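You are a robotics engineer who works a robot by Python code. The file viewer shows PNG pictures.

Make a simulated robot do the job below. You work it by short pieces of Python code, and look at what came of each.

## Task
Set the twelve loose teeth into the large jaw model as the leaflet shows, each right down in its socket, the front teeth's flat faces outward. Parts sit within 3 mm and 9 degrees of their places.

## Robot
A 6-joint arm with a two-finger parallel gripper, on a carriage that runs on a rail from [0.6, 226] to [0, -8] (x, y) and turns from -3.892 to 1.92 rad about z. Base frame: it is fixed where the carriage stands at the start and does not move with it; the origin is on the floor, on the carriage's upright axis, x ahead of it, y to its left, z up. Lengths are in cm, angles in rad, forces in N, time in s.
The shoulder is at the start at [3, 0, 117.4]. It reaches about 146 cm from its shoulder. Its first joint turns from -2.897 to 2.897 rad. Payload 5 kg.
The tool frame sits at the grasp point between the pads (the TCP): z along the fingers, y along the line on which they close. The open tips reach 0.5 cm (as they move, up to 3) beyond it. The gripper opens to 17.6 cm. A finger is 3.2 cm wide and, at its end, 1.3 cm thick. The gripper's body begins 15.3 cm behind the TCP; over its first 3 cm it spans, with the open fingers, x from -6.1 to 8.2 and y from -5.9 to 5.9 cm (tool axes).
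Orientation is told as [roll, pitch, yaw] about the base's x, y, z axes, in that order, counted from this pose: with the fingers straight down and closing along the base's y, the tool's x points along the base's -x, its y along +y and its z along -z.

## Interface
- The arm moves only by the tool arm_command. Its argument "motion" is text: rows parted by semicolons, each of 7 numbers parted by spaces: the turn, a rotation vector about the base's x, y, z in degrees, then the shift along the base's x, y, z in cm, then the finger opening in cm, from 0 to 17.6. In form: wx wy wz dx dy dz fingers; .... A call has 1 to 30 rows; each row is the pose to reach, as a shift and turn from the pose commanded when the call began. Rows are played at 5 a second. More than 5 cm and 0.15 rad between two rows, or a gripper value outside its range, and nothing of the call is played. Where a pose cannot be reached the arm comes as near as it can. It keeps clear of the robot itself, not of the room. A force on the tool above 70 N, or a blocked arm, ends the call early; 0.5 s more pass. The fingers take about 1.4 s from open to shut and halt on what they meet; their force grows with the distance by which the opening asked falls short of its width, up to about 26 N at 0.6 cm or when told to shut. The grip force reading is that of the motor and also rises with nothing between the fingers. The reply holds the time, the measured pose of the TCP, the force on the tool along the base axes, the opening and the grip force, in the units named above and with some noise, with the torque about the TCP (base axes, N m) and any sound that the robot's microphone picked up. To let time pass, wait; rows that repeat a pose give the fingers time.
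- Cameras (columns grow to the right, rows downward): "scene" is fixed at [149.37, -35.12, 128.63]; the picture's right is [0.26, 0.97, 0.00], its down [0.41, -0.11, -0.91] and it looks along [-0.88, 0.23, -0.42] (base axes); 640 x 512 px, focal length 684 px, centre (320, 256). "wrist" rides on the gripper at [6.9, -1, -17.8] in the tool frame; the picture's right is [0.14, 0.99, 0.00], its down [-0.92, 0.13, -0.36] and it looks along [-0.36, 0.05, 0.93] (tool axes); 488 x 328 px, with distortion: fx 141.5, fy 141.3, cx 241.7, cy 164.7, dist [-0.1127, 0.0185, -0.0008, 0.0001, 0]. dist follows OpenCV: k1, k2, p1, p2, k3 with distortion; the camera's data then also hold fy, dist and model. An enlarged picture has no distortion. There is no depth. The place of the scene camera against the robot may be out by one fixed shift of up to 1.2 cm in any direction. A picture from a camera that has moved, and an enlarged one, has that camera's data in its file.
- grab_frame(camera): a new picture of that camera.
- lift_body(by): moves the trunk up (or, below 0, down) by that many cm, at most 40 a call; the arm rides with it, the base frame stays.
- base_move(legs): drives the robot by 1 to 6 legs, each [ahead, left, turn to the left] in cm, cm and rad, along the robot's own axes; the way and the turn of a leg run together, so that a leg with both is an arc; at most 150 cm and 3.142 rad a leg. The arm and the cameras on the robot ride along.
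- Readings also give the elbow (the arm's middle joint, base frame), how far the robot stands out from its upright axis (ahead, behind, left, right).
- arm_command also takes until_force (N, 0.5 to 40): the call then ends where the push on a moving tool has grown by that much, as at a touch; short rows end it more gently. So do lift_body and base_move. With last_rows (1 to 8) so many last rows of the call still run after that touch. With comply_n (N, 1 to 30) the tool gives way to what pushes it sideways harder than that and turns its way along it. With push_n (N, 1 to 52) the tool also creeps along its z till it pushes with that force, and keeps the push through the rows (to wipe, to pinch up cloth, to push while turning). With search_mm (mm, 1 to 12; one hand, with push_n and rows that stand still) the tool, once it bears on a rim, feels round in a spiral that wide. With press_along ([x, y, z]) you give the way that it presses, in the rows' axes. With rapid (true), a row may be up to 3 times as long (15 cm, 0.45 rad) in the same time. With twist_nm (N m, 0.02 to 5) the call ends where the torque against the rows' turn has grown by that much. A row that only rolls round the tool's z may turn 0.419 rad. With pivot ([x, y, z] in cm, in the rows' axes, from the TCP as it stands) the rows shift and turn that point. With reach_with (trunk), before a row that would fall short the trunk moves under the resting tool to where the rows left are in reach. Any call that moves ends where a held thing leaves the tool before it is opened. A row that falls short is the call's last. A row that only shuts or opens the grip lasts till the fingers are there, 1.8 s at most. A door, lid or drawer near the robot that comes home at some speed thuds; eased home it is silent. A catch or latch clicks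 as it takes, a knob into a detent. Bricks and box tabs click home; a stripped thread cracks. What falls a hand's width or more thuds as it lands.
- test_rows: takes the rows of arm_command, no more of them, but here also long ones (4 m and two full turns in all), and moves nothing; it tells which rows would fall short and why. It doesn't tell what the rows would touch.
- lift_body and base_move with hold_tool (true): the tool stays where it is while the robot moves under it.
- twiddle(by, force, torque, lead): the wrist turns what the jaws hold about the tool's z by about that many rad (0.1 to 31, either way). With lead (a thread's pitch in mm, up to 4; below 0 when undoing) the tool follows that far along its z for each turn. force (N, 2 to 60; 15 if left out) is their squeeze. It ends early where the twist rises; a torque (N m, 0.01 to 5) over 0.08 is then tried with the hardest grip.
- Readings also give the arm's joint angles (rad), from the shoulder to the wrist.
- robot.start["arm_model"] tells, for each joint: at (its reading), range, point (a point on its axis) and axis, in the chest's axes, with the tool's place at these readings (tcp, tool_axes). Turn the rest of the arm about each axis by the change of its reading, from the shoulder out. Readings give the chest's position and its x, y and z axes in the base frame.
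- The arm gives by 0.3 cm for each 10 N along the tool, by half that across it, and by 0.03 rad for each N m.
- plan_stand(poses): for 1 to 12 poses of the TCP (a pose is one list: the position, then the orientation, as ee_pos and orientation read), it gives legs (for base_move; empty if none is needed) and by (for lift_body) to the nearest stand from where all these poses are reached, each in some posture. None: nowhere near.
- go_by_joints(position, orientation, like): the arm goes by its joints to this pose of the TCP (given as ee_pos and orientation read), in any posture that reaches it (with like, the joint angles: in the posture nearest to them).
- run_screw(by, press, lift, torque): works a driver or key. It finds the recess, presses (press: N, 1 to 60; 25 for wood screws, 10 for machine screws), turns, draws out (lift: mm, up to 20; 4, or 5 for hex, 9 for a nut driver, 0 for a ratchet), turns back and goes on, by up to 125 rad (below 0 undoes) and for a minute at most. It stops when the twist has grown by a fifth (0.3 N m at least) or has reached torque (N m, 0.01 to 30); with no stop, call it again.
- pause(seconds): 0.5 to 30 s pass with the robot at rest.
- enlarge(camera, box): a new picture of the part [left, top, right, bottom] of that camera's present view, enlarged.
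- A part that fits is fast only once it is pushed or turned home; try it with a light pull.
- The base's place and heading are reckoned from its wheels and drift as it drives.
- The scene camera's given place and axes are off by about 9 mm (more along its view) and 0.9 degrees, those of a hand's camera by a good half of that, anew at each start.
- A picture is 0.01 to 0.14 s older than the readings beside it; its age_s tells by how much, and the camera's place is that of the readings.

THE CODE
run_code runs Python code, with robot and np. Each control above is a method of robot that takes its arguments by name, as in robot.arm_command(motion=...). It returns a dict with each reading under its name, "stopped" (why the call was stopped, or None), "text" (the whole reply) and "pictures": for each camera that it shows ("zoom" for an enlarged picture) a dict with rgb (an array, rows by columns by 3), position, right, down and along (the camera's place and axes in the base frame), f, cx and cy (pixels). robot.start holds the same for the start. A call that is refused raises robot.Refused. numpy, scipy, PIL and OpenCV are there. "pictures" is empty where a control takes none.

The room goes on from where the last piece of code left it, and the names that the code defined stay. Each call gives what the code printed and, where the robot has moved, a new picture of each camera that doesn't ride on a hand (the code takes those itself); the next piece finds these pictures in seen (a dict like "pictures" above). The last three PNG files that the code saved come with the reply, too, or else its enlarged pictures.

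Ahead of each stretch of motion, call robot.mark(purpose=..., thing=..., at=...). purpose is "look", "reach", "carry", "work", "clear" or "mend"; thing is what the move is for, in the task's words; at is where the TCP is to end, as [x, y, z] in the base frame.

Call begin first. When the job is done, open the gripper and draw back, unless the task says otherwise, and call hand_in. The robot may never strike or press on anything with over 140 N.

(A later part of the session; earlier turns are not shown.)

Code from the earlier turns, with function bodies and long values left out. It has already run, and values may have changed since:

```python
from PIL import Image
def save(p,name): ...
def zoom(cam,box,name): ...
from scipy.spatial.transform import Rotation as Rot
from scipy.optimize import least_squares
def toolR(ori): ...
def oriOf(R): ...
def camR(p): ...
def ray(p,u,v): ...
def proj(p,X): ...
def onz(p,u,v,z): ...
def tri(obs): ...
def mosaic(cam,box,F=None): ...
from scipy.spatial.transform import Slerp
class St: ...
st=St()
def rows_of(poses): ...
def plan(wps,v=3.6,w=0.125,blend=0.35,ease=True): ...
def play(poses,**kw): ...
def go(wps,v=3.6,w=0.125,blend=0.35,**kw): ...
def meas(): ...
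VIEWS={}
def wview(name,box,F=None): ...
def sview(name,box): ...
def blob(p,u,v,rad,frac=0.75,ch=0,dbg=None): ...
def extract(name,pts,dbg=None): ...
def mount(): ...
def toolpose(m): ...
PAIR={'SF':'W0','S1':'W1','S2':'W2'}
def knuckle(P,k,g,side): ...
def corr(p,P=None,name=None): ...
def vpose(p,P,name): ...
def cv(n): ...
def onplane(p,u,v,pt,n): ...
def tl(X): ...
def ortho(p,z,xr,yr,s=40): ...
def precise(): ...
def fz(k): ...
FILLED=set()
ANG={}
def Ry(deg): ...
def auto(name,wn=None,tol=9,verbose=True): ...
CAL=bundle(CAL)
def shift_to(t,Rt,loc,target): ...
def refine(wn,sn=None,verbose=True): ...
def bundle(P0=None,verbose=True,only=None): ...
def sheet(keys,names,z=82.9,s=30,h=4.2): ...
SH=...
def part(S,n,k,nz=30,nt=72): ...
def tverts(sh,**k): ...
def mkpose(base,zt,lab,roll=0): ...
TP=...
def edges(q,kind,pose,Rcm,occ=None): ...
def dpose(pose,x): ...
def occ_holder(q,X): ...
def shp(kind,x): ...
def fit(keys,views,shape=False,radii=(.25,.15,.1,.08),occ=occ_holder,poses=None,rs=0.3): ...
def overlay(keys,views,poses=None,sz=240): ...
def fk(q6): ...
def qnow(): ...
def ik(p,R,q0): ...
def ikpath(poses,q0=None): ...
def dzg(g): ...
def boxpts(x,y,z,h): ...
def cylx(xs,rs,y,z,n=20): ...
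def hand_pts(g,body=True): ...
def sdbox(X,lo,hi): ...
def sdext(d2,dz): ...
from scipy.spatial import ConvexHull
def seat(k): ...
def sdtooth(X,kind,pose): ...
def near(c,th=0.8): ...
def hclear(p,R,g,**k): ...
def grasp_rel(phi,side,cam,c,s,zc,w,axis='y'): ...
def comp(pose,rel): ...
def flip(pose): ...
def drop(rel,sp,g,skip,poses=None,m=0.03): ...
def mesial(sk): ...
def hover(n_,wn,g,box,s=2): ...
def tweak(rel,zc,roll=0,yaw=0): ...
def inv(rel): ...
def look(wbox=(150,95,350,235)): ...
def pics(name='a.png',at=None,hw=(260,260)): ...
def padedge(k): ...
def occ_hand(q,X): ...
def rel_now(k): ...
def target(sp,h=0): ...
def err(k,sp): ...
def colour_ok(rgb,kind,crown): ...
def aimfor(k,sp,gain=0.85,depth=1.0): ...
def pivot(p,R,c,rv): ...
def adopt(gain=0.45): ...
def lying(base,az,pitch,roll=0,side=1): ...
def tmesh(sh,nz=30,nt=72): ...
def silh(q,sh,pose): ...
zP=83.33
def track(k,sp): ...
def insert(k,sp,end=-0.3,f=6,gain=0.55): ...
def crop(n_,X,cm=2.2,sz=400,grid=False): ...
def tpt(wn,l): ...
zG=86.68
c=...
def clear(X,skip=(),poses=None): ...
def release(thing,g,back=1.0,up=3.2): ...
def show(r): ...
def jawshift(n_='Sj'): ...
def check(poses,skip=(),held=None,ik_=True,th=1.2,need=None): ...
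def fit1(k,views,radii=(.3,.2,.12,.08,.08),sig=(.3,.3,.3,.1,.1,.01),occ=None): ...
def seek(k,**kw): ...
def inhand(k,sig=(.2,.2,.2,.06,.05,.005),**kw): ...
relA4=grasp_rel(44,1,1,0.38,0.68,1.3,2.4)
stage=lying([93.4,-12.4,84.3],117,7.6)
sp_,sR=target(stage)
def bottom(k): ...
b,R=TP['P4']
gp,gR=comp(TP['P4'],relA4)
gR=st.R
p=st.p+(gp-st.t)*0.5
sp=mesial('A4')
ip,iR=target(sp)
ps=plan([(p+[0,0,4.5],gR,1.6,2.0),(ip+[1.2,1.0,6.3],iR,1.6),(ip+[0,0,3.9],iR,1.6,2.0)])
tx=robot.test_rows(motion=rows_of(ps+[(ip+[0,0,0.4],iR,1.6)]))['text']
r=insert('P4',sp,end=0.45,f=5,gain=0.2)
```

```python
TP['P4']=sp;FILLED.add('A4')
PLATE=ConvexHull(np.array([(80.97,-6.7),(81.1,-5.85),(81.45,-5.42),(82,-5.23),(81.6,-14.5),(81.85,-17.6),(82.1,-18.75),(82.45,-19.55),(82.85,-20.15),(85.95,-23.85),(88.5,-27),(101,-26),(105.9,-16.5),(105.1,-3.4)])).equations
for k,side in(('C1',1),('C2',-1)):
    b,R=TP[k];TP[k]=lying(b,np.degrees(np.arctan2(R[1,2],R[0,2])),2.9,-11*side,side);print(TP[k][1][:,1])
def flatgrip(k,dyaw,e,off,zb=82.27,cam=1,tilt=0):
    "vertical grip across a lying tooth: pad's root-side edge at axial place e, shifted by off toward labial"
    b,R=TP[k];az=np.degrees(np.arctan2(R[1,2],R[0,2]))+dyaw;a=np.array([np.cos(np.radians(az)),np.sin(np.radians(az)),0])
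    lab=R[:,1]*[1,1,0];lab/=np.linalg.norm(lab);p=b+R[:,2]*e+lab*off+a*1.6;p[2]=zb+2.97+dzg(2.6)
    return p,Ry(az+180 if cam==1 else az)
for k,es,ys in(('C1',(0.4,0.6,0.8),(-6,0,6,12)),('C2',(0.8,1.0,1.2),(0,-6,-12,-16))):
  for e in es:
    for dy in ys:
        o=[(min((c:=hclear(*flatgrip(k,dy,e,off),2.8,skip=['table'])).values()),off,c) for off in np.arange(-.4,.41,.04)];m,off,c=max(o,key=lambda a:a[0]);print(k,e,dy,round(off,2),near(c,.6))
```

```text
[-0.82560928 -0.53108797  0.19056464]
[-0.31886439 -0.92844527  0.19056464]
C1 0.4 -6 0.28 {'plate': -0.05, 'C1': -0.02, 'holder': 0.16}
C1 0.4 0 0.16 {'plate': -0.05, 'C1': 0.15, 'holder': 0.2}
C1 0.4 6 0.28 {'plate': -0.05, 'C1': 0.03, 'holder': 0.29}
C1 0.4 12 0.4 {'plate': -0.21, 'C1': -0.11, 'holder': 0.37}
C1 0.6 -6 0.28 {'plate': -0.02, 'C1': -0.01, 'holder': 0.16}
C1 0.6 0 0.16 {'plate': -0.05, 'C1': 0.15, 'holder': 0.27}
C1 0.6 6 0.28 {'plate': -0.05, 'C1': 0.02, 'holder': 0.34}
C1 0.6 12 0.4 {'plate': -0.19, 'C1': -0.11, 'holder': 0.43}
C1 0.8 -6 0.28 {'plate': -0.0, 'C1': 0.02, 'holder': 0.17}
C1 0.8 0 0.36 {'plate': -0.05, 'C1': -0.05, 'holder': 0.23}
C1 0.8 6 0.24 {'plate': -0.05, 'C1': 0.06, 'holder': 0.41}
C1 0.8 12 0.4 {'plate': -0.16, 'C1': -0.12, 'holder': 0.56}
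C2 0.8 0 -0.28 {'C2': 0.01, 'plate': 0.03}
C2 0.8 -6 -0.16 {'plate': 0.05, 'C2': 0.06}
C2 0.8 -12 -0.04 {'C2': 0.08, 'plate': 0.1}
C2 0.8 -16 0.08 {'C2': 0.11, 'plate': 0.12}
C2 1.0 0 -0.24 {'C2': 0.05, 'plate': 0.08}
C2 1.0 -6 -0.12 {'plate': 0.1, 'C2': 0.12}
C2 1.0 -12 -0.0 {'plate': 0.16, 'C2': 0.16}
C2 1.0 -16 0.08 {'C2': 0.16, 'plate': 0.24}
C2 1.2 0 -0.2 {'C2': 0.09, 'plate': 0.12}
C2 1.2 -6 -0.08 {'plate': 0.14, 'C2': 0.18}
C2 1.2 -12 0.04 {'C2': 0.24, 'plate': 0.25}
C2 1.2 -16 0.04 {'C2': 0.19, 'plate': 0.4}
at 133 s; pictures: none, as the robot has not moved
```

```python
for off in(0.08,0.12,0.16,0.2,0.24): print(off,near(hclear(*flatgrip('C1',-1.5,0.55,off,82.42,-1),2.8),.6))
gp,gR=flatgrip('C1',-1.5,0.55,0.18,82.38,-1)
r=release('fourth premolar',3.1)
robot.mark(purpose='reach',thing='first canine',at=gp.tolist())
ps=plan([(gp+[0.6,0,7.5],gR,2.8),(gp+[0,0,3.4],gR,2.8,2.2)]);check(ps,th=2,need=0.4)
r=play(ps);look();seek('C1',radii=(.12,.08),sig=(.1,.1,.1,.03,.003,.002));pics();print(near(hclear([*st.t[:2],gp[2]],st.Rt,st.gw)))
Sj=sview('Sj',[280,295,387,381]);save(Sj,'c.png');jawshift()
```

```text
0.08 {'plate': -0.12, 'C1': 0.23, 'table': 0.3, 'holder': 0.37}
0.12 {'plate': -0.08, 'C1': 0.19, 'table': 0.3, 'holder': 0.36}
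0.16 {'plate': -0.04, 'C1': 0.15, 'table': 0.3, 'holder': 0.34}
0.2 {'plate': 0.0, 'C1': 0.12, 'table': 0.3, 'holder': 0.33}
0.24 {'plate': 0.04, 'C1': 0.08, 'table': 0.3, 'holder': 0.32}
3 rows {'gum': (-0.02, 0), 'P3': (0.92, 0), 'P4': (0.37, 0)}
t 134.4 pos [89.97, -21.33, 93.64] F [-0.6, 0.6, 0.1] M [0.0, 0.03, 0.02] w 3.09 gf 0.0 stop 
10 rows {'P3': (1.51, 3), 'P4': (1.31, 3), 'C1': (1.5, 8), 'holder': (0.79, 9)}
  ik err 0.0 max dq 0.18 end [ 0.28  0.83  1.71 -0.    0.6   0.74] margin 0.3
t 136.8 pos [80.87, -22.29, 88.69] F [0.6, -0.1, -0.1] M [0.0, 0.01, -0.02] w 2.82 gf 0.1 stop 
W53 feat ['H10', 'H20', 'B2', 'B3', 'kL1', 'kR1', 'kR2'] ['kL1', 'kL2', 'kR1', 'kR2'] rms 0.72 tool [ 80.96 -22.4   88.68] [ 0.0063 -0.0044 -1.0102] minus aim [ 0.   -0.06  0.  ] g 2.79
C1 base [ 79.96 -20.45  82.79] z [ 0.552 -0.832  0.05 ] lab [-0.823 -0.534  0.191] change [-0.   -0.02  0.03] [ 0.2 -0.   0. ] n [99, 36] med 0.49
{'plate': 0.0, 'C1': 0.12, 'table': 0.24, 'holder': 0.28}
shift px {'A3': [-0.1, -0.1], 'A2': [0.2, 0.2]}
at 137 s; pictures: scene, b.png, a.png, c.png
```

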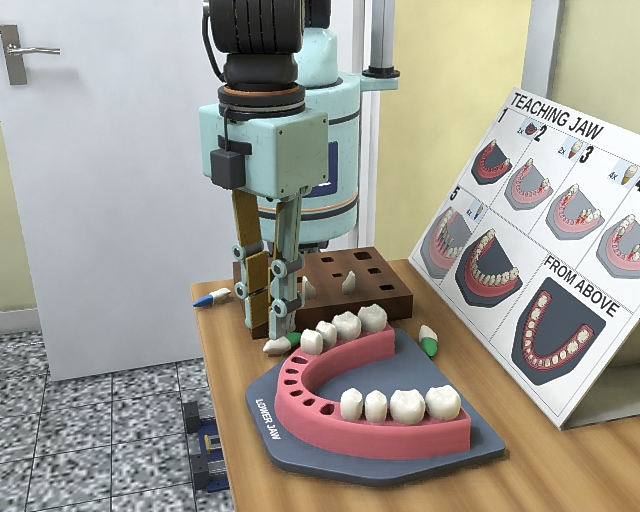

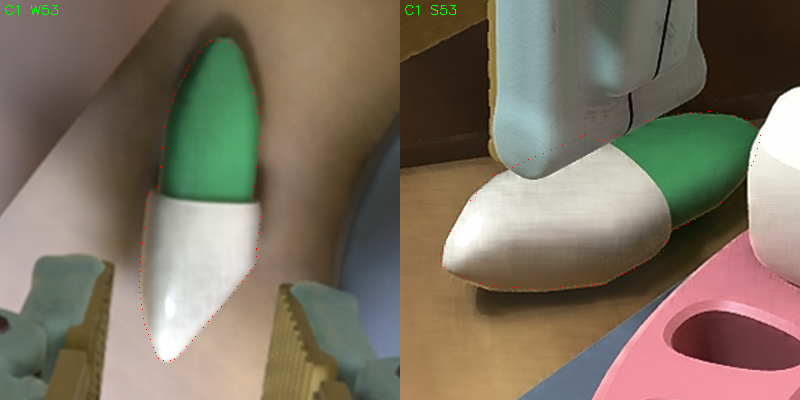

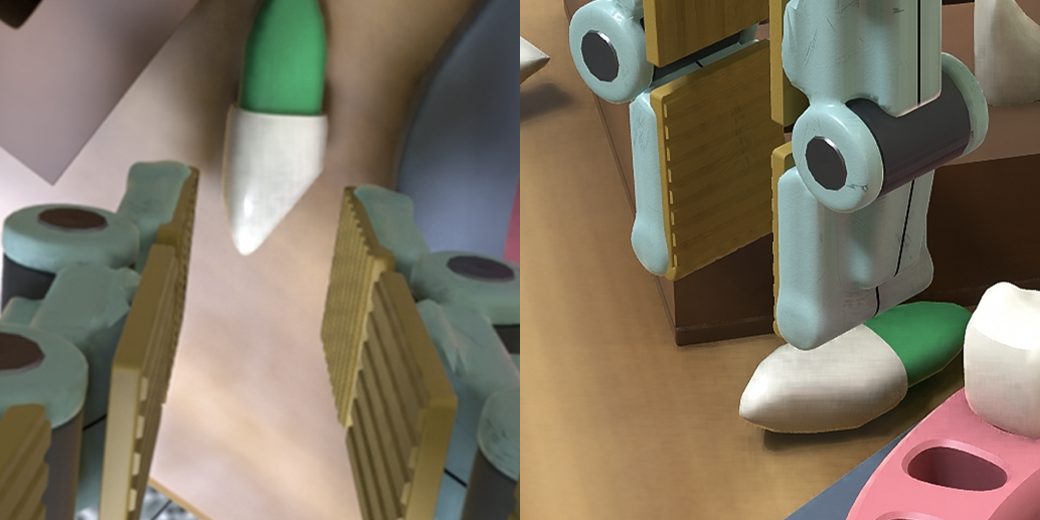

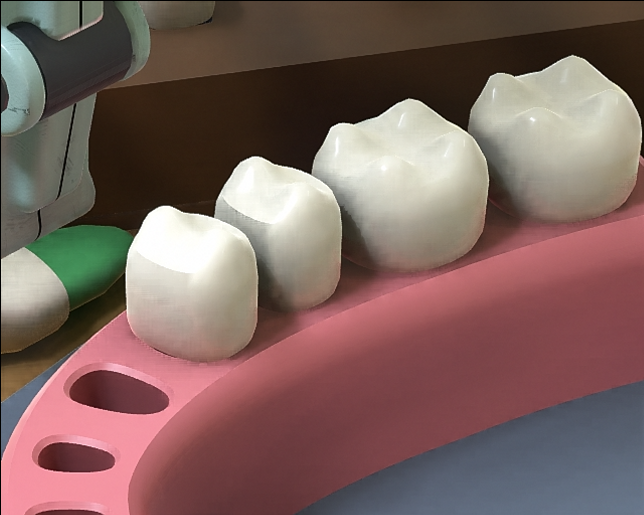

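```python
p=np.array([*st.p[:2],gp[2]])
r=go([(p+[0,0,1.4],gR,2.8)],v=0.9,until_force=4);look();print(near(hclear([*st.t[:2],gp[2]],st.Rt,2.8)))
assert not r['stopped']
p=st.p+(gp-st.t)*[0.45,0.45,1]+TP['C1'][1][:,1]*[0.02,0.02,0]
r=go([(p,gR,2.8)],v=0.4,until_force=4);look();print(st.t-gp,near(hclear(st.t,st.Rt,2.8)),padedge('C1'));pics()
```

```text
t 138.2 pos [81.04, -22.38, 86.59] F [-0.5, -0.9, -0.8] M [0.03, -0.02, -0.01] w 2.82 gf 0.0 stop 
W54 feat ['H20', 'B2', 'B3', 'kL1', 'kR1', 'kR2'] ['kL1', 'kL2', 'kR1', 'kR2'] rms 0.64 tool [ 80.98 -22.42  86.64] [ 0.007  -0.0035 -1.0101] minus aim [ 0.03 -0.08 -0.04] g 2.8
{'plate': -0.01, 'C1': 0.13, 'table': 0.24, 'holder': 0.28}
t 139.7 pos [80.73, -22.3, 85.3] F [-0.6, -1.0, -0.5] M [0.0, 0.05, 0.01] w 2.82 gf 0.2 stop 
W55 feat ['H20', 'B2', 'B3', 'kL1', 'kL2', 'kR1', 'kR2'] ['kL1', 'kL2', 'kR1', 'kR2'] rms 0.74 tool [ 80.86 -22.39  85.32] [ 0.0065 -0.0044 -1.0113] minus aim [-0.07 -0.07  0.  ] g 2.8
[-0.09514023 -0.04676038  0.03952646] {'C1': 0.05, 'plate': 0.08, 'table': 0.28, 'holder': 0.28} [array([-0.77,  1.55,  0.47]), array([-0.22, -1.21,  0.55]), array([-0.93,  1.61,  3.67]), array([-0.38, -1.16,  3.74])]
at 140 s; pictures: scene, a.png
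```

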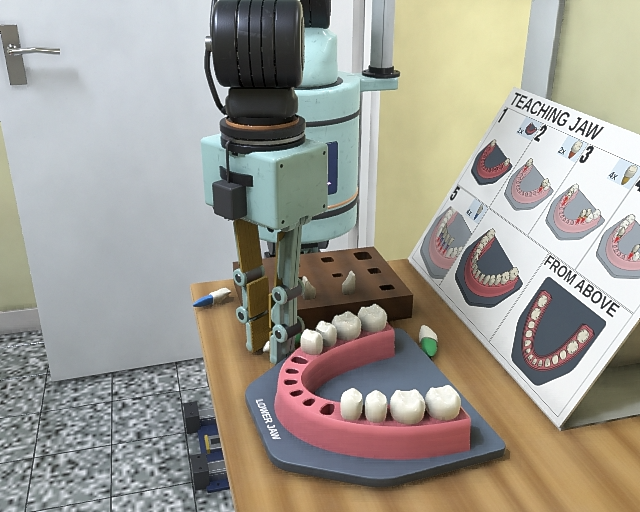

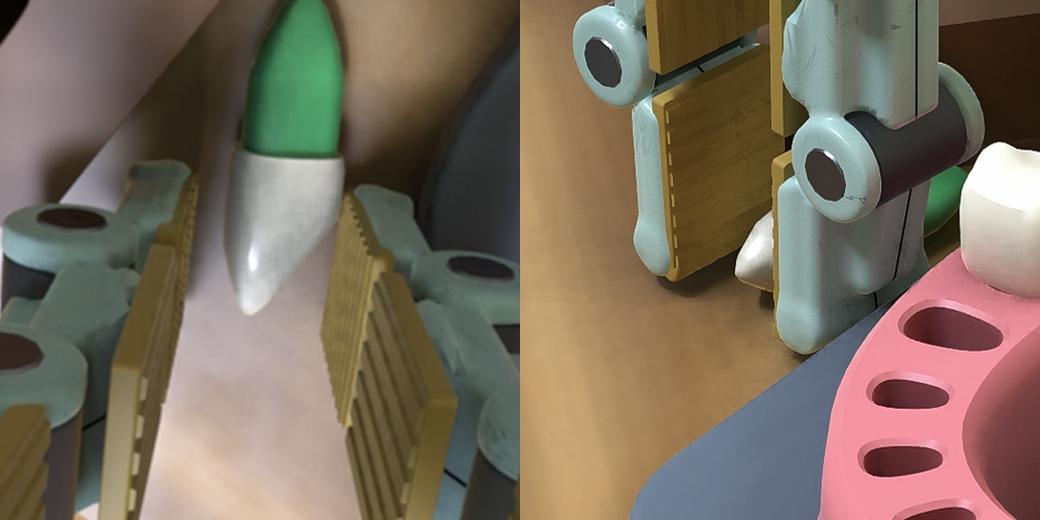

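```python
p=st.p-TP['C1'][1][:,1]*[0.13,0.13,0]+[0,0,-0.08]
r=play([(p,gR,2.4),(p,gR,1.4),(p,gR,1.4)])
assert 2.0<r['grip_width']<2.45
look();st.held=rel_now('C1');inhand('C1');HV=[st.wn,st.sn]
sp=seat('B3');ip,iR=target(sp)
robot.mark(purpose='carry',thing='first canine',at=ip.tolist())
r=go([(p+[0.1,-0.2,1.2],gR,1.4,1.0),(p+[0.8,-1.2,7.0],gR,1.4)],v=2.2);look();inhand('C1');HV+=[st.wn,st.sn];pics()
ip,iR=target(sp);print(near(hclear(ip,iR,2.2,skip=['C1']),3))
ps=plan([(ip+[-2.5,-1,6.3],iR,1.4),(ip+[0,0,3.9],iR,1.4,2.0)]);check(ps+[(ip,iR,1.4)],skip=['C1'],held=('C',st.held,2.2),th=3.0)
print(robot.test_rows(motion=rows_of(ps+[(ip,iR,1.6)]))['text'])
```

```text
t 140.8 pos [80.97, -22.22, 85.16] F [-0.1, -0.5, -1.2] M [-0.01, 0.0, -0.01] w 2.26 gf 24.8 stop 
W56 feat ['H20', 'B2', 'B3', 'kL1', 'kL2', 'kR1', 'kR2'] ['kL1', 'kL2', 'kR1', 'kR2'] rms 0.79 tool [ 81.   -22.31  85.16] [ 0.0065 -0.0047 -1.0109] minus aim [-0.04 -0.06 -0.07] g 2.15
C1 base [ 79.9  -20.46  82.83] z [ 0.543 -0.839  0.034] lab [-0.828 -0.528  0.19 ] change [-0.06 -0.02  0.04] [-0.4 -1.   0. ] n [76, 29] med 0.56
  in hand: base [2.16 0.04 2.33] axis [-0.999  0.015 -0.029] lab [-0.009 -0.98  -0.197]
t 142.2 pos [81.66, -23.34, 92.28] F [0.2, 0.5, -0.6] M [-0.02, -0.02, 0.01] w 2.26 gf 25.9 stop 
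W57 feat ['H20', 'A3', 'B1', 'B2', 'B3', 'kL1', 'kR1', 'kR2'] ['kL1', 'kL2', 'kR1', 'kR2'] rms 0.77 tool [ 81.62 -23.43  92.29] [ 0.008  -0.005  -1.0106] minus aim [-0.21  0.02  0.06] g 2.15
C1 base [ 80.52 -21.57  89.93] z [ 0.541 -0.84   0.043] lab [-0.83  -0.525  0.188] change [-0.    0.   -0.03] [-0.3  0.5  0. ] n [102, 36] med 0.5
  in hand: base [2.17 0.04 2.35] axis [-0.999  0.012 -0.038] lab [-0.004 -0.981 -0.196]
{'gum': 0.53, 'P1': 0.94, 'P2': 1.5, 'P4': 2.7}
24 rows {'table': (1.79, 23), 'plate': (0.41, 23), 'gum': (-2.1, 23), 'P3': (1.5, 9), 'P4': (0.97, 11), 'P1': (0.56, 23), 'P2': (1.5, 23)}
  ik err 0.0 max dq 0.5 end [ 0.58  1.36  1.18  1.47  1.59 -2.54] margin 0.4
every row is in reach
at 142 s; pictures: scene, b.png, a.png
```

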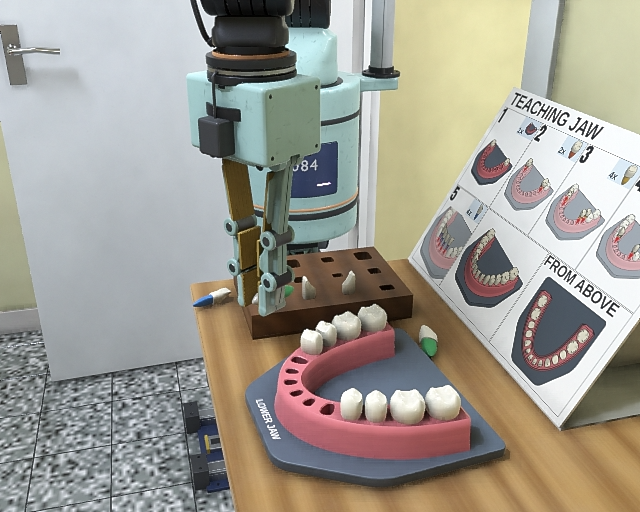

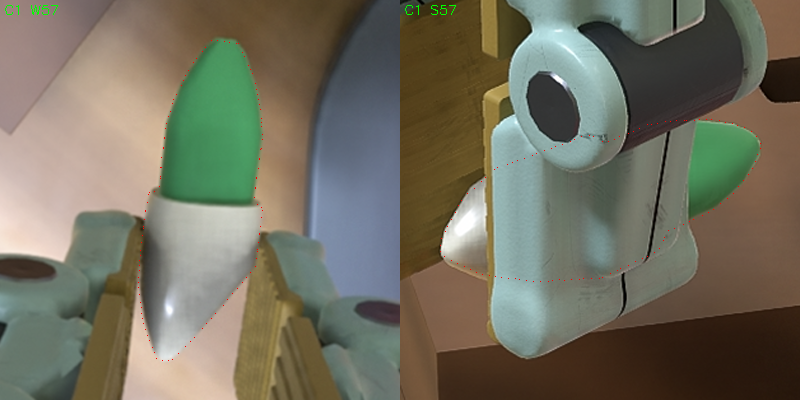

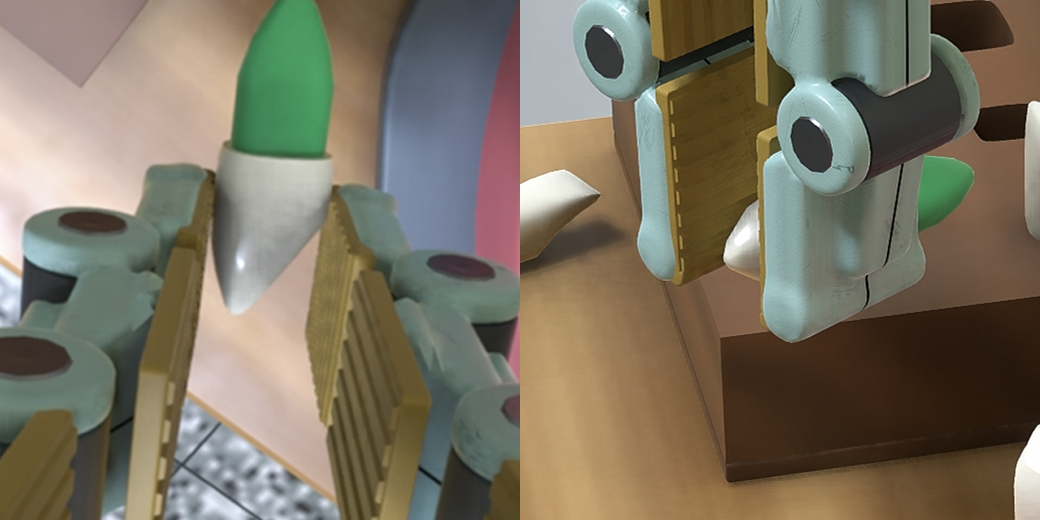

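```python
def swing(p1,R1,g,n=4,p0=None,R0_=None,g0=None,mix=0.6):
    "waypoints from the present aim to (p1,R1): straight in space, turning part way like an even joint move"
    p0=st.p if p0 is None else p0;R0_=st.R if R0_ is None else R0_;g0=st.g if g0 is None else g0
    sl=Slerp([0,1],Rot.from_matrix([R0_,R1]));Q,E=ikpath([(p0+(p1-p0)*s,sl(s).as_matrix()) for s in np.linspace(0,1,25)]);out=[]
    for s in np.linspace(0,1,n+1)[1:]:
        Rj=fk(Q[0]+(Q[-1]-Q[0])*s)[1];Rm=Slerp([0,1],Rot.from_matrix([sl(s).as_matrix(),Rj]))(mix).as_matrix()
        out.append((p0+(p1-p0)*s,Rm if s<1 else R1,g0+(g-g0)*s))
    return out
ps=plan(swing(ip+[-1.5,-0.5,6.0],iR,1.4)+[(ip+[0,0,3.9],iR,1.4,2.0)]);check(ps,skip=['C1'],held=('C',st.held,2.2),th=2.0,need=0.6)
r=play(ps);track('C1',sp)
```

```text
24 rows {'gum': (0.96, 23), 'P3': (1.76, 12), 'P4': (1.4, 13), 'P1': (0.96, 23), 'P2': (1.55, 23)}
  ik err 0.0 max dq 0.21 end [ 0.58  1.31  1.22  1.47  1.6  -2.52] margin 0.41
t 147.4 pos [97.51, -22.16, 92.85] F [0.0, 0.5, -1.3] M [0.06, -0.01, -0.04] w 2.26 gf 25.6 stop 
W58 feat [] ['kL2', 'kR1', 'kR2'] rms 0.93 tool [ 97.51 -22.35  92.71] [ 0.2933 -1.5367  0.8047] minus aim [-0.1  -0.11 -0.13] g 2.17
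  tooth vs seat: base [-0.11 -0.09  3.79] tip [-0.1  -0.08  0.89] rot deg [ 0.2 -0.3  0.5]
at 147 s; pictures: scene, b.png, a.png
```

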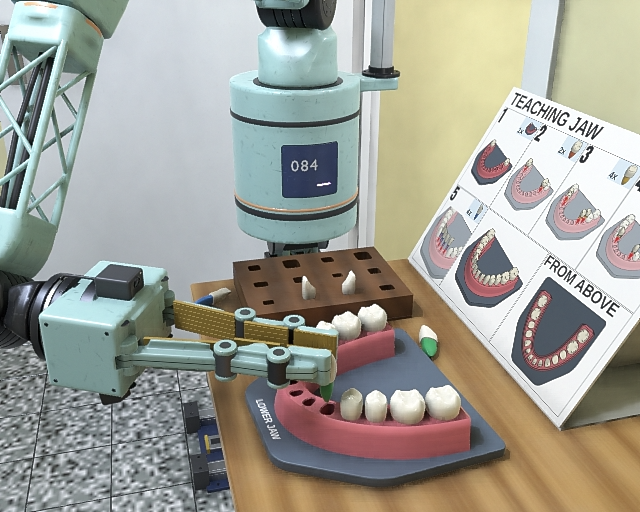

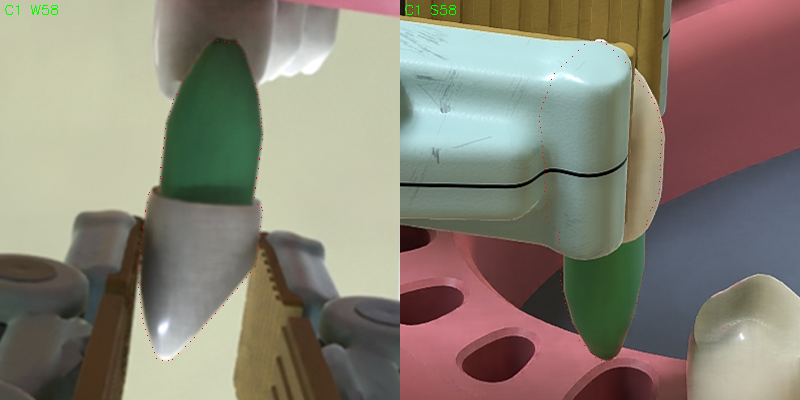

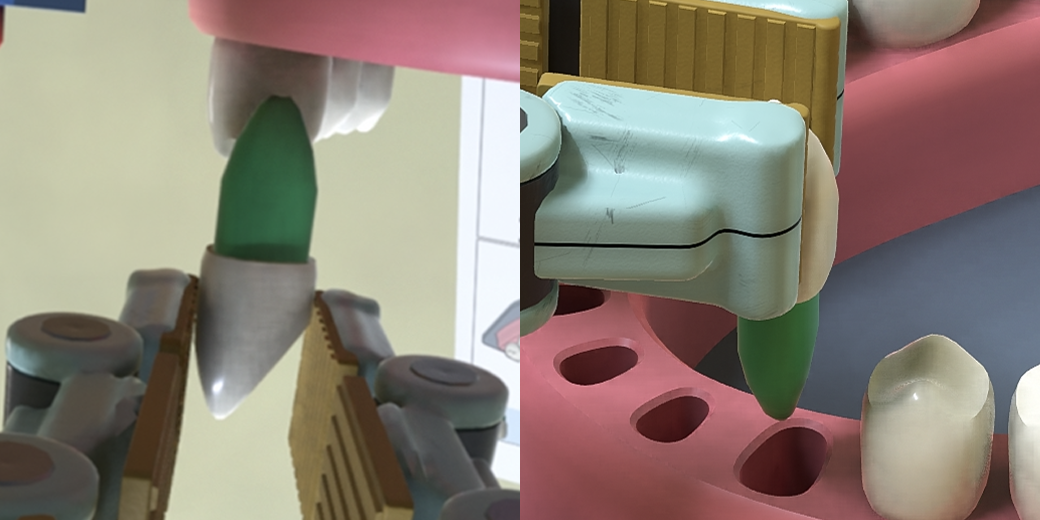

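```python
def toolview(n):
    q=cv(n);wn=PAIR.get(n,n);t,R=vpose(VIEWS[wn],CAL,wn);o=dict(q);o['position']=R.T@(q['position']-t)
    for a in('right','down','along'): o[a]=R.T@q[a]
    return o
def occ_tool(q,X):
    o=q['position'];d=X-o;g=st.gw;m=np.zeros(len(X),bool)
    for s in(-1,1):
        ys=sorted([s*(g/2+0.04),s*(g/2+1.55)]);lo=np.array([-1.7,ys[0],-9]);hi=np.array([1.7,ys[1],3.15+dzg(g)])
        a=(lo-o)/d;b=(hi-o)/d;t0=np.minimum(a,b).max(1);t1=np.maximum(a,b).min(1);m|=(t0<t1)&(t0<1)
    return m
def rollscan(kind,views,rolls=(-12,-8,-4,0,4,8,12)):
    Q={n:toolview(n) for n in views};V=tverts(SH[kind])
    for ro in rolls:
        p0=dpose(st.held,np.r_[0,0,0,0,0,np.radians(ro)]);x=np.zeros(5)
        for Rcm in(.15,.1):
            E={n:edges(Q[n],kind,dpose(p0,np.r_[x,0]),Rcm,occ_tool) for n in views}
            def res(x):
                ps=dpose(p0,np.r_[x,0]);return np.concatenate([((proj(Q[n],V[e[0]]@ps[1].T+ps[0])-e[2])*e[1]).sum(1)/e[3]/0.02 for n,e in E.items()])
            x=least_squares(res,x,loss='cauchy').x
        print(ro,'cost',np.log1p(res(x)**2).mean().round(3),len(res(x)),x.round(2))
HV+=[st.wn,st.sn];rollscan('C',HV[2:])
```

```text
-12 cost 0.777 266 [ 0.04  0.   -0.04  0.01 -0.02]
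-8 cost 0.866 280 [ 0.02  0.   -0.01  0.   -0.02]
-4 cost 0.787 280 [-0.01 -0.    0.02 -0.   -0.01]
0 cost 0.694 278 [-0.02 -0.    0.03  0.   -0.02]
4 cost 0.713 280 [-0.03  0.    0.03  0.   -0.02]
8 cost 0.815 280 [-0.02  0.    0.02  0.   -0.01]
12 cost 0.838 269 [-0.02  0.    0.01  0.01 -0.01]
at 147 s; pictures: none, as the robot has not moved
```

```python
def seat(k):
    a=np.radians(ANG[k]);lab=np.array([-np.cos(a),-np.sin(a),0]);return mkpose(np.array([*CAL[k],zG])-(0.04*lab if k[1] in '123' else 0),[0,0,1],lab)
sp=seat('B3');st.held=dpose(st.held,np.array([-0.02,0,0.03,0,-0.015,0.02]));TP['C1']=comp((st.t,st.Rt),st.held);err('C1',sp)
def insert2(k,sp,end=-0.3,f=6,turn=True):
    p=aimfor(k,sp,0.55);R_=st.R;g=st.g
    if turn:
        rv=-Rot.from_matrix(TP[k][1]@sp[1].T).as_rotvec();c=TP[k][0]-TP[k][1][:,2]+(p-st.t)
        if np.linalg.norm(rv)>0.015: p,R_=pivot(p,R_,c,rv)
    r=go([(p+[0,0,2.8],R_,g),(p+[0,0,1.9],R_,g)],v=0.75,until_force=5);track(k,sp)
    if r['stopped']: return r
    p=aimfor(k,sp,0.55)
    r=go([(p+[0,0,1.5],R_,g),(p+[0,0,end],R_,g)],v=0.38,until_force=f);track(k,sp);return r
r=insert2('C1',sp)
```

```text
tooth vs seat: base [-0.06 -0.09  3.8 ] tip [-0.08 -0.11  0.9 ] rot deg [-0.4  0.3  1.6]
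t 148.7 pos [97.59, -22.3, 90.86] F [0.0, 0.7, 0.0] M [0.0, -0.03, 0.01] w 2.26 gf 25.4 stop 
W59 feat [] ['kL2', 'kR1', 'kR2'] rms 1.33 tool [ 97.62 -22.35  90.93] [ 0.3849 -1.5429  0.6839] minus aim [ 0.04 -0.16  0.02] g 2.17
  tooth vs seat: base [ 0.11 -0.11  2.05] tip [ 0.11 -0.11 -0.85] rot deg [-0.1  0.1 -0. ]
(aim resynced)
t 150.9 pos [97.37, -22.2, 89.07] F [0.0, 0.0, 1.1] M [0.0, -0.01, 0.0] w 2.26 gf 25.5 stop stopped in row 8: the force on the tool changed by as much a
W60 feat [] ['kL2', 'kR1', 'kR2'] rms 0.46 tool [ 97.58 -22.23  89.02] [ 0.462  -1.5396  0.605 ] minus aim [ 0.21 -0.03 -0.05] g 2.14
  tooth vs seat: base [0.07 0.01 0.13] tip [ 0.05  0.01 -2.77] rot deg [-0.1  0.4 -0.1]
at 151 s; pictures: scene, b.png, a.png
```

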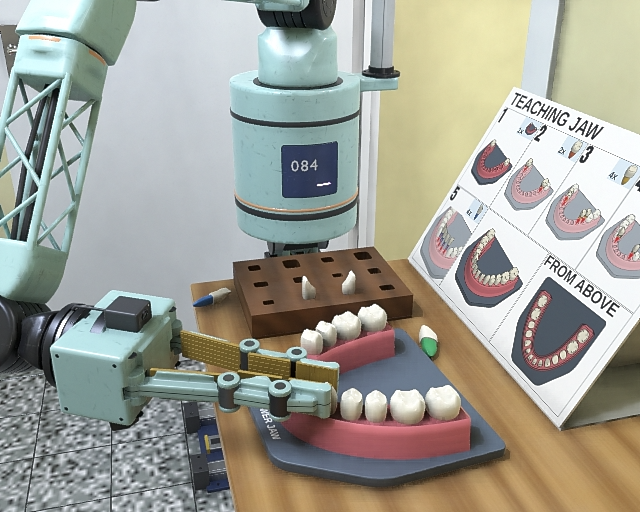

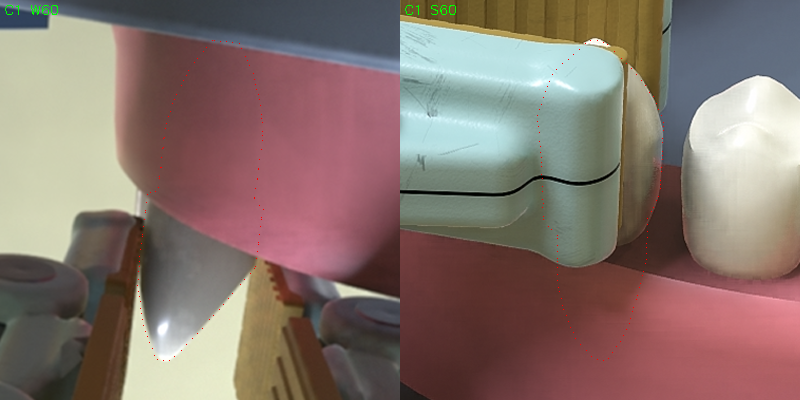

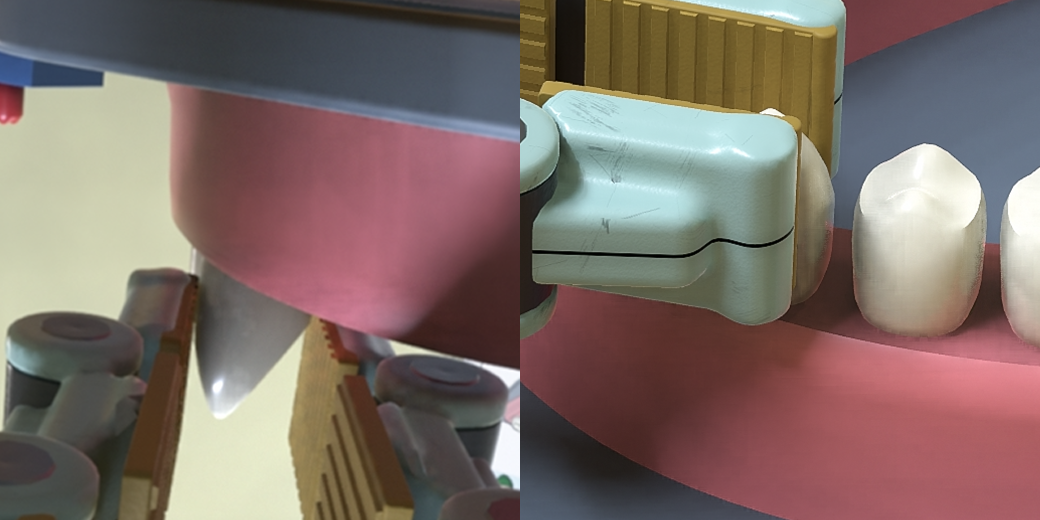

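```python
r=release('first canine',3.0,back=1.5,up=3.6)
TP['C1']=sp;FILLED.add('B3')
gp,gR=flatgrip('C2',-13,1.0,0.03,82.32,1);print(near(hclear(gp,gR,2.8),3))
robot.mark(purpose='reach',thing='second canine',at=gp.tolist())
ps=plan(swing(gp+[1.0,-1.2,8.8],gR,2.8,p0=st.p+[0,0,1.5])+[(gp+[0,0,3.2],gR,2.8,2.3)]);check(ps,th=2,need=0.6)
r=play(ps);look();seek('C2',radii=(.12,.08),sig=(.1,.1,.1,.03,.003,.002));pics();print(near(hclear([*st.t[:2],gp[2]],st.Rt,st.gw)))
Sj=sview('Sj',[275,350,382,436]);save(Sj,'c.png');jawshift()
def slant(k,pose,theta,zc,hb,cam=1,g=2.2):
    "level grip leaning by theta toward the crown; lowest pad corner at axial place zc and height hb"
    b,R=pose;a=R[:,2]*[1,1,0];a/=np.linalg.norm(a);th=np.radians(theta);up=np.array([0,0,1.])
    d=np.sin(th)*a+np.cos(th)*up;e=np.cos(th)*a-np.sin(th)*up;X=cam*e;Rr=np.stack([X,np.cross(-d,X),-d],1)
    c=b+a*zc;c[2]=hb;return c-Rr@[cam*1.6,0,2.97+dzg(g)],Rr
def relto(pose,tp): return pose[1].T@(tp[0]-pose[0]),pose[1].T@tp[1]
stage=lying([93.5,-13.6,zP+0.8],116,2.9,11,-1)
for th in(35,40,45,48,52):
    tp=slant('C2',stage,th,1.15,zP+0.2);rel=relto(stage,tp);ip,iR=comp(seat('A3'),rel);q2,e=ik(ip+[0,0,1],iR,np.array([0.4,1,1,0.5,1.5,0]))
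    print(th,near(hclear(*tp,3.0),4),drop(rel,seat('A3'),2.2,['C2']),q2.round(2),round(e,2))
```

```text
3 rows {'gum': (0.69, 0), 'P1': (1.05, 0), 'C1': (0.24, 0)}
t 152.2 pos [96.86, -23.27, 92.47] F [0.2, 0.2, -0.8] M [0.06, 0.02, 0.06] w 2.94 gf 0.1 stop 
{'plate': 0.17, 'C2': 0.18, 'table': 0.2, 'holder': 1.59, 'leaflet': 2.17, 'M3': 2.63, 'gum': 2.64}
23 rows {'P1': (1.58, 2), 'C1': (0.77, 2), 'M1': (1.5, 12), 'M3': (1.27, 14), 'C2': (1.5, 22)}
  ik err 0.0 max dq 0.24 end [0.02 0.81 1.77 0.   0.57 0.54] margin 0.44
t 157.3 pos [82.13, -1.71, 88.32] F [-0.5, -0.3, -0.5] M [0.02, -0.01, -0.01] w 2.94 gf 0.1 stop 
W61 feat ['H23', 'kL1', 'kL2', 'kR1', 'kR2'] ['kL1', 'kL2', 'kR1', 'kR2'] rms 1.07 tool [82.33 -1.74 88.29] [ 0.0014  0.0015 -0.5667] minus aim [ 0.33  0.19 -0.13] g 2.96
C2 base [84.33 -3.09 82.77] z [-0.942  0.332  0.05 ] lab [-0.318 -0.929  0.191] change [0.03 0.01 0.03] [-0.1  0.   0. ] n [111, 126] med 0.47
{'C2': -0.06, 'table': 0.18, 'plate': 0.25}
shift px {'A3': [-1.0, -0.2], 'A2': [-0.8, 0.0], 'A1': [-0.6, -0.1], 'B1': [-0.7, -0.0], 'B2': [-1.7, -0.3]}
35 {'plate': 0.13, 'gum': 1.08, 'M1': 1.31, 'M3': 1.5, 'P3': 1.51, 'table': 1.51, 'P4': 1.54, 'P2': 1.63, 'M2': 1.77, 'M4': 2.26, 'P1': 2.43, 'C1': 3.56} 1.5 [0.4  1.45 0.44 0.47 2.01 0.57] 1.41
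40 {'plate': 0.14, 'gum': 0.93, 'M1': 1.34, 'M3': 1.46, 'P3': 1.5, 'table': 1.52, 'P4': 1.55, 'P2': 1.71, 'M2': 1.77, 'M4': 2.37, 'P1': 2.54, 'C1': 3.68, 'leaflet': 3.86} 1.3 [0.39 1.43 0.44 0.42 1.98 0.56] 0.0
45 {'plate': 0.14, 'gum': 0.79, 'M1': 1.29, 'M3': 1.32, 'P3': 1.5, 'table': 1.52, 'P4': 1.55, 'M2': 1.79, 'P2': 1.81, 'leaflet': 2.0, 'M4': 2.49, 'P1': 2.68, 'C1': 3.83} 1.1 [0.38 1.33 0.63 0.37 1.82 0.52] 0.0
48 {'plate': 0.15, 'leaflet': 0.48, 'gum': 0.71, 'M3': 1.27, 'M1': 1.34, 'P3': 1.5, 'table': 1.53, 'P4': 1.57, 'M2': 1.81, 'P2': 1.89, 'M4': 2.57, 'P1': 2.78, 'C1': 3.94} 1.0 [0.37 1.28 0.72 0.34 1.73 0.51] 0.0
52 {'leaflet': -2.03, 'plate': 0.15, 'gum': 0.58, 'M3': 1.22, 'M1': 1.35, 'P3': 1.5, 'table': 1.53, 'P4': 1.6, 'M2': 1.86, 'P2': 2.01, 'M4': 2.68, 'P1': 2.92} 0.8 [0.37 1.23 0.82 0.31 1.63 0.5 ] 0.0
at 157 s; pictures: scene, b.png, a.png, c.png
```

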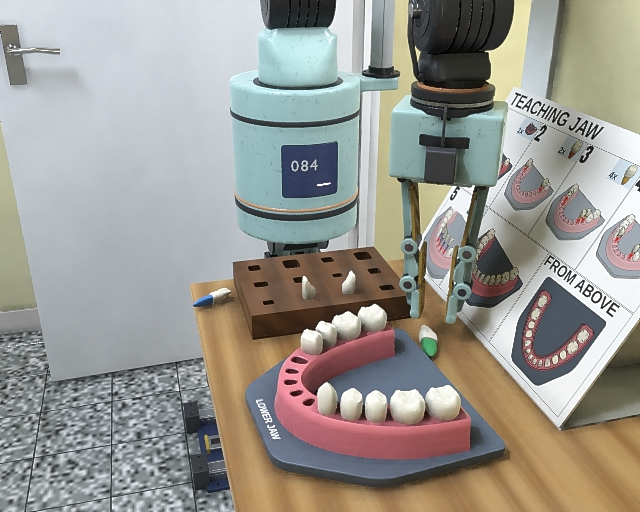

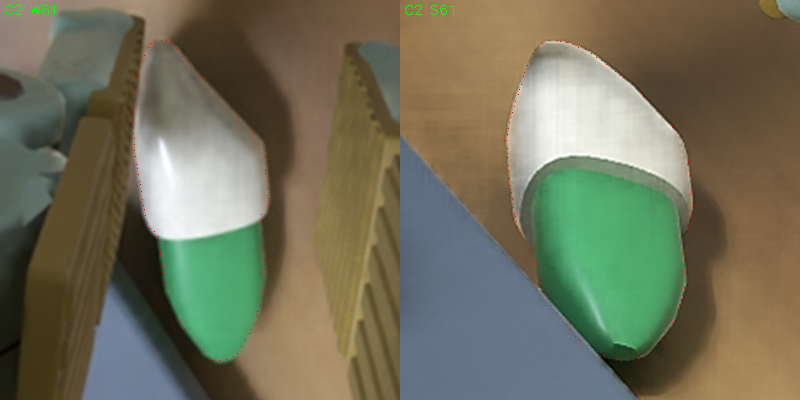

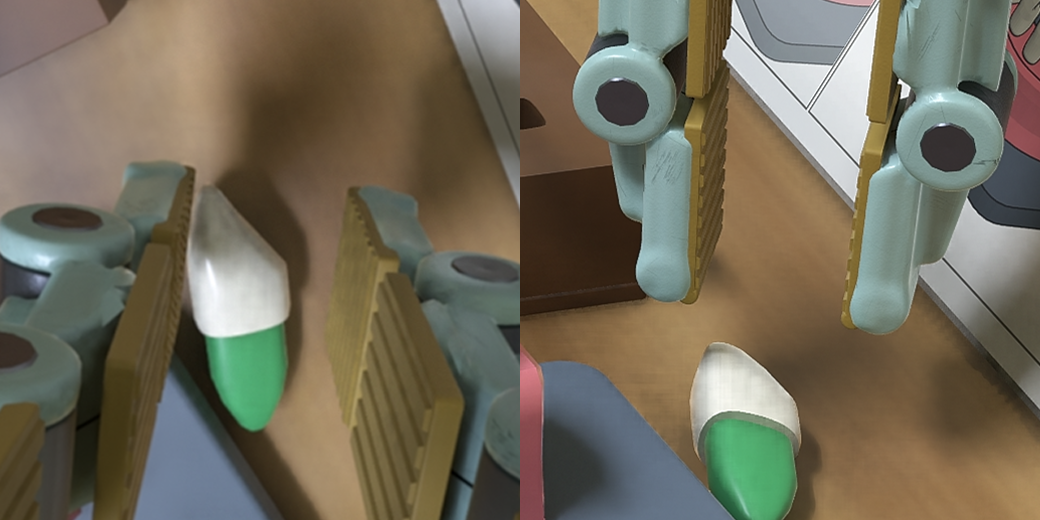

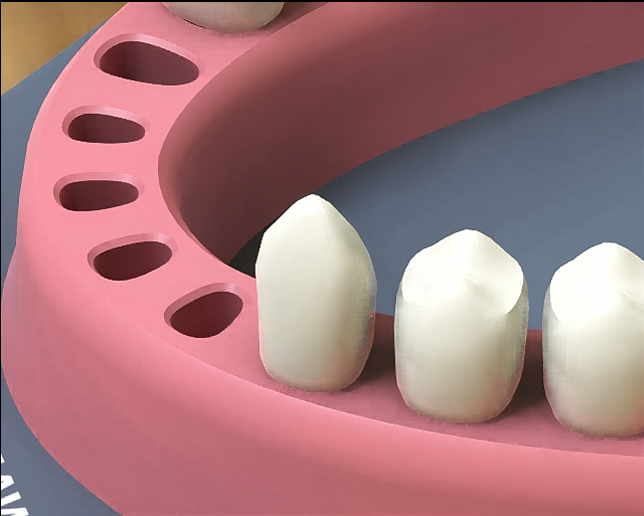

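```python
gp,gR=flatgrip('C2',-13,1.0,-0.04,82.32,1);gR=st.R;print(near(hclear(gp,gR,2.96)))
adopt(0.7)
r=go([(gp+[0,0,2.3],gR,2.8),(gp+[0,0,1.5],gR,2.8)],v=0.9,until_force=4);look();c=hclear([*st.t[:2],gp[2]],st.Rt,2.96);print(st.t-gp,near(c))
assert not r['stopped']
p=st.p+(gp-st.t)*[0.45,0.45,1]
r=go([(p+[0,0,1.2],gR,2.8),(p,gR,2.8)],v=0.45,until_force=4);look();print(st.t-gp,near(hclear(st.t,st.Rt,2.96)),padedge('C2'));pics()
assert not r['stopped'] and np.abs(st.t-gp).max()<0.2
p=st.p-gR[:,0]*0.3+(gp-st.t)*0.5
r=play([(p,gR,2.4),(p,gR,1.4),(p,gR,1.4)])
look();st.held=rel_now('C2');inhand('C2',sig=(.2,.2,.2,.15,.05,.005));print(padedge('C2'));pics()
```

```text
{'plate': 0.17, 'table': 0.19, 'C2': 0.19}
t 158.5 pos [82.03, -1.97, 86.8] F [0.4, -0.3, 0.5] M [-0.02, -0.02, -0.02] w 2.94 gf 0.1 stop 
W62 feat ['H23', 'kL1', 'kL2', 'kR1', 'kR2'] ['kL1', 'kL2', 'kR1', 'kR2'] rms 0.54 tool [82.06 -1.96 86.72] [ 0.0019  0.001  -0.5658] minus aim [ 0.02 -0.1   0.01] g 2.96
[ 0.01687755 -0.10004719  1.50709256] {'plate': 0.07, 'table': 0.18, 'C2': 0.26}
t 159.9 pos [81.86, -1.86, 85.08] F [0.5, 0.1, -0.8] M [-0.02, 0.01, 0.03] w 2.94 gf 0.0 stop 
W63 feat ['H23', 'kL1', 'kL2', 'kR1', 'kR2'] ['kL1', 'kL2', 'kR1', 'kR2'] rms 0.47 tool [81.97 -1.8  85.25] [ 0.0038  0.0008 -0.566 ] minus aim [-0.07  0.01  0.04] g 2.96
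[-0.07645202  0.05478842  0.03467107] {'C2': 0.17, 'table': 0.21, 'plate': 0.25} [array([0.8 , 0.49, 4.51]), array([ 0.21, -2.31,  3.85]), array([0.79, 1.23, 1.39]), array([ 0.2 , -1.58,  0.73])]
t 161.2 pos [82.22, -1.89, 85.3] F [0.2, 2.3, -0.5] M [0.02, 0.03, 0.07] w 2.26 gf 25.6 stop 
W64 feat ['H23', 'kL1', 'kL2', 'kR1', 'kR2'] ['kL1', 'kL2', 'kR1', 'kR2'] rms 0.61 tool [82.31 -2.02 85.21] [ 0.0035  0.0012 -0.5622] minus aim [-0.02 -0.02  0.02] g 2.14
C2 base [84.54 -3.25 82.95] z [-0.884  0.467  0.023] lab [-0.454 -0.869  0.196] change [ 0.22 -0.16  0.19] [ 8.5 -0.1  0. ] n [74, 90] med 0.46
  in hand: base [-2.55  0.14  2.25] axis [ 0.997 -0.076 -0.022] lab [-0.079 -0.977 -0.199]
[array([0.96, 0.77, 4.22]), array([ 0.51, -1.43,  4.04]), array([0.94, 1.03, 1.03]), array([ 0.49, -1.18,  0.85])]
at 161 s; pictures: scene, b.png, a.png
```

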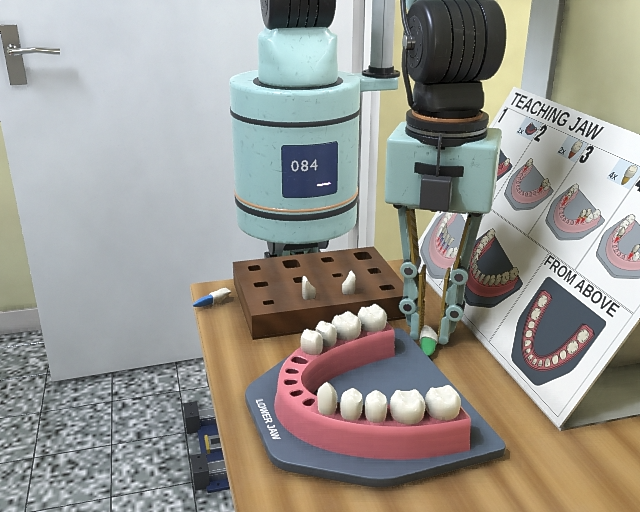

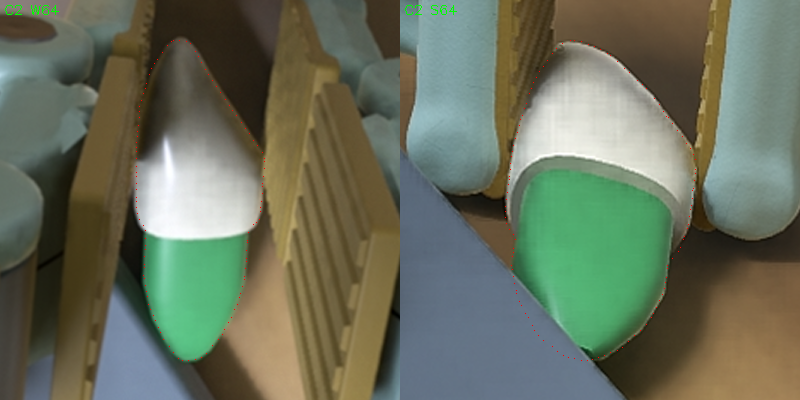

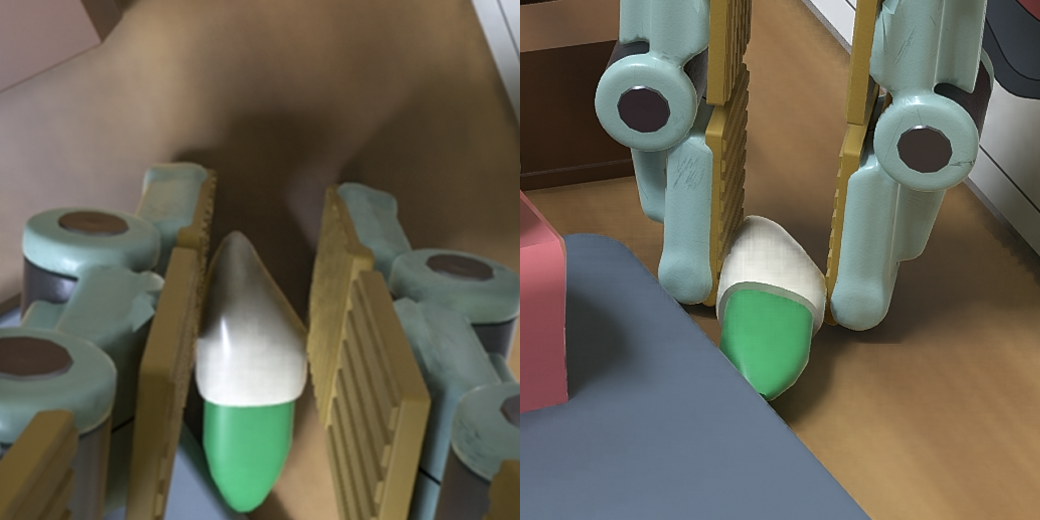

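```python
stage=lying([94.2,-14.5,zP+0.8],116,2.9,11,-1)
for th in(45,48): print(th,near(hclear(*slant('C2',stage,th,1.3,zP+0.2),3.0),4))
sp_,sR=target(stage);p=st.p.copy()
robot.mark(purpose='carry',thing='second canine',at=sp_.tolist())
r=go([(p+[0,0.5,0.5],gR,1.4,0.8),(p+[0.3,0.3,4.5],gR,1.4)],v=2.0);look();inhand('C2',sig=(.2,.2,.2,.1,.05,.005));HV=[st.wn,st.sn]
sp_,sR=target(stage);print(np.degrees(oriOf(sR)),near(hclear(sp_,sR,3.0,skip=['C2']),2))
assert 2.1<r['grip_width']<2.4
ps=plan([(st.p+[2,-1,3.8],gR,1.4),(sp_+[-1.5,2.5,6.5],sR,1.4),(sp_+[0,0,4.0],sR,1.4),(sp_+[0,0,1.0],sR,1.4,2.2)]);check(ps,skip=['C2'],held=('C',st.held,2.2),th=2.0,need=0.6)
r=play(ps);track('C2',stage);HV+=[st.wn,st.sn];rollscan('C',HV)
```

```text
45 {'plate': 0.14, 'gum': 1.13, 'M1': 1.5, 'P3': 1.5, 'P2': 1.5, 'M2': 1.5, 'M3': 1.51, 'table': 1.52, 'P4': 1.58, 'P1': 1.71, 'M4': 1.98, 'leaflet': 2.67, 'C1': 2.89}
48 {'plate': 0.15, 'gum': 1.06, 'leaflet': 1.14, 'P3': 1.5, 'M1': 1.5, 'P2': 1.52, 'M2': 1.52, 'table': 1.53, 'M3': 1.54, 'P4': 1.58, 'P1': 1.8, 'M4': 2.03, 'C1': 2.99}
t 162.4 pos [82.5, -1.83, 89.8] F [0.1, -0.5, 0.3] M [0.01, 0.0, 0.02] w 2.26 gf 25.5 stop 
W65 feat ['H23', 'kL1', 'kL2', 'kR1', 'kR2'] ['kL1', 'kL2', 'kR1', 'kR2'] rms 1.09 tool [82.57 -1.73 89.74] [ 0.005   0.0006 -0.5673] minus aim [-0.06 -0.03  0.04] g 2.14
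C2 base [84.8  -2.98 87.47] z [-0.879  0.476  0.028] lab [-0.463 -0.865  0.194] change [ 0.01 -0.02 -0.01] [ 0.3 -0.4 -0. ] n [74, 104] med 0.42
  in hand: base [-2.56  0.13  2.26] axis [ 0.997 -0.07  -0.027] lab [-0.074 -0.977 -0.199]
[  0.39539635   1.36130018 -68.04928874] {'plate': -0.0, 'table': 1.38, 'M1': 1.51, 'P3': 1.51, 'M3': 1.55, 'M2': 1.55, 'P4': 1.59, 'M4': 1.69, 'P2': 1.74, 'gum': 1.78}
10 rows {'plate': (1.03, 9), 'M1': (1.5, 9), 'M3': (1.66, 9), 'P3': (1.53, 9), 'P4': (1.64, 9), 'P2': (1.82, 8), 'M2': (1.53, 9), 'P1': (1.5, 8), 'C1': (1.5, 8)}
  ik err 0.0 max dq 0.1 end [0.14 0.95 1.43 0.03 0.77 1.02] margin 0.84
t 164.9 pos [92.94, -12.24, 87.26] F [-0.6, -0.5, 0.6] M [-0.03, 0.04, -0.03] w 2.26 gf 25.7 stop 
W66 feat ['B1', 'kL1', 'kL2', 'kR1', 'kR2'] ['kL1', 'kL2', 'kR1', 'kR2'] rms 0.4 tool [ 93.01 -12.27  87.39] [ 0.0088  0.0195 -1.1838] minus aim [-0.11 -0.04 -0.06] g 2.13
  tooth vs seat: base [-0.1  -0.04  0.95] tip [ 1.18 -2.64  0.82] rot deg [-0.2 -0.2  0.2]
-12 cost 0.582 310 [ 0.02 -0.01 -0.05 -0.   -0.02]
-8 cost 0.596 311 [ 0.02 -0.01 -0.03 -0.   -0.01]
-4 cost 0.626 312 [ 0.01 -0.01 -0.02 -0.   -0.01]
0 cost 0.723 311 [ 0.   -0.   -0.01 -0.   -0.  ]
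4 cost 0.785 306 [ 0.02  0.   -0.02 -0.    0.  ]
8 cost 0.851 302 [0.01 0.01 0.01 0.   0.02]
12 cost 0.911 291 [ 0.02  0.01 -0.05 -0.   -0.  ]
at 165 s; pictures: scene, b.png, a.png
```

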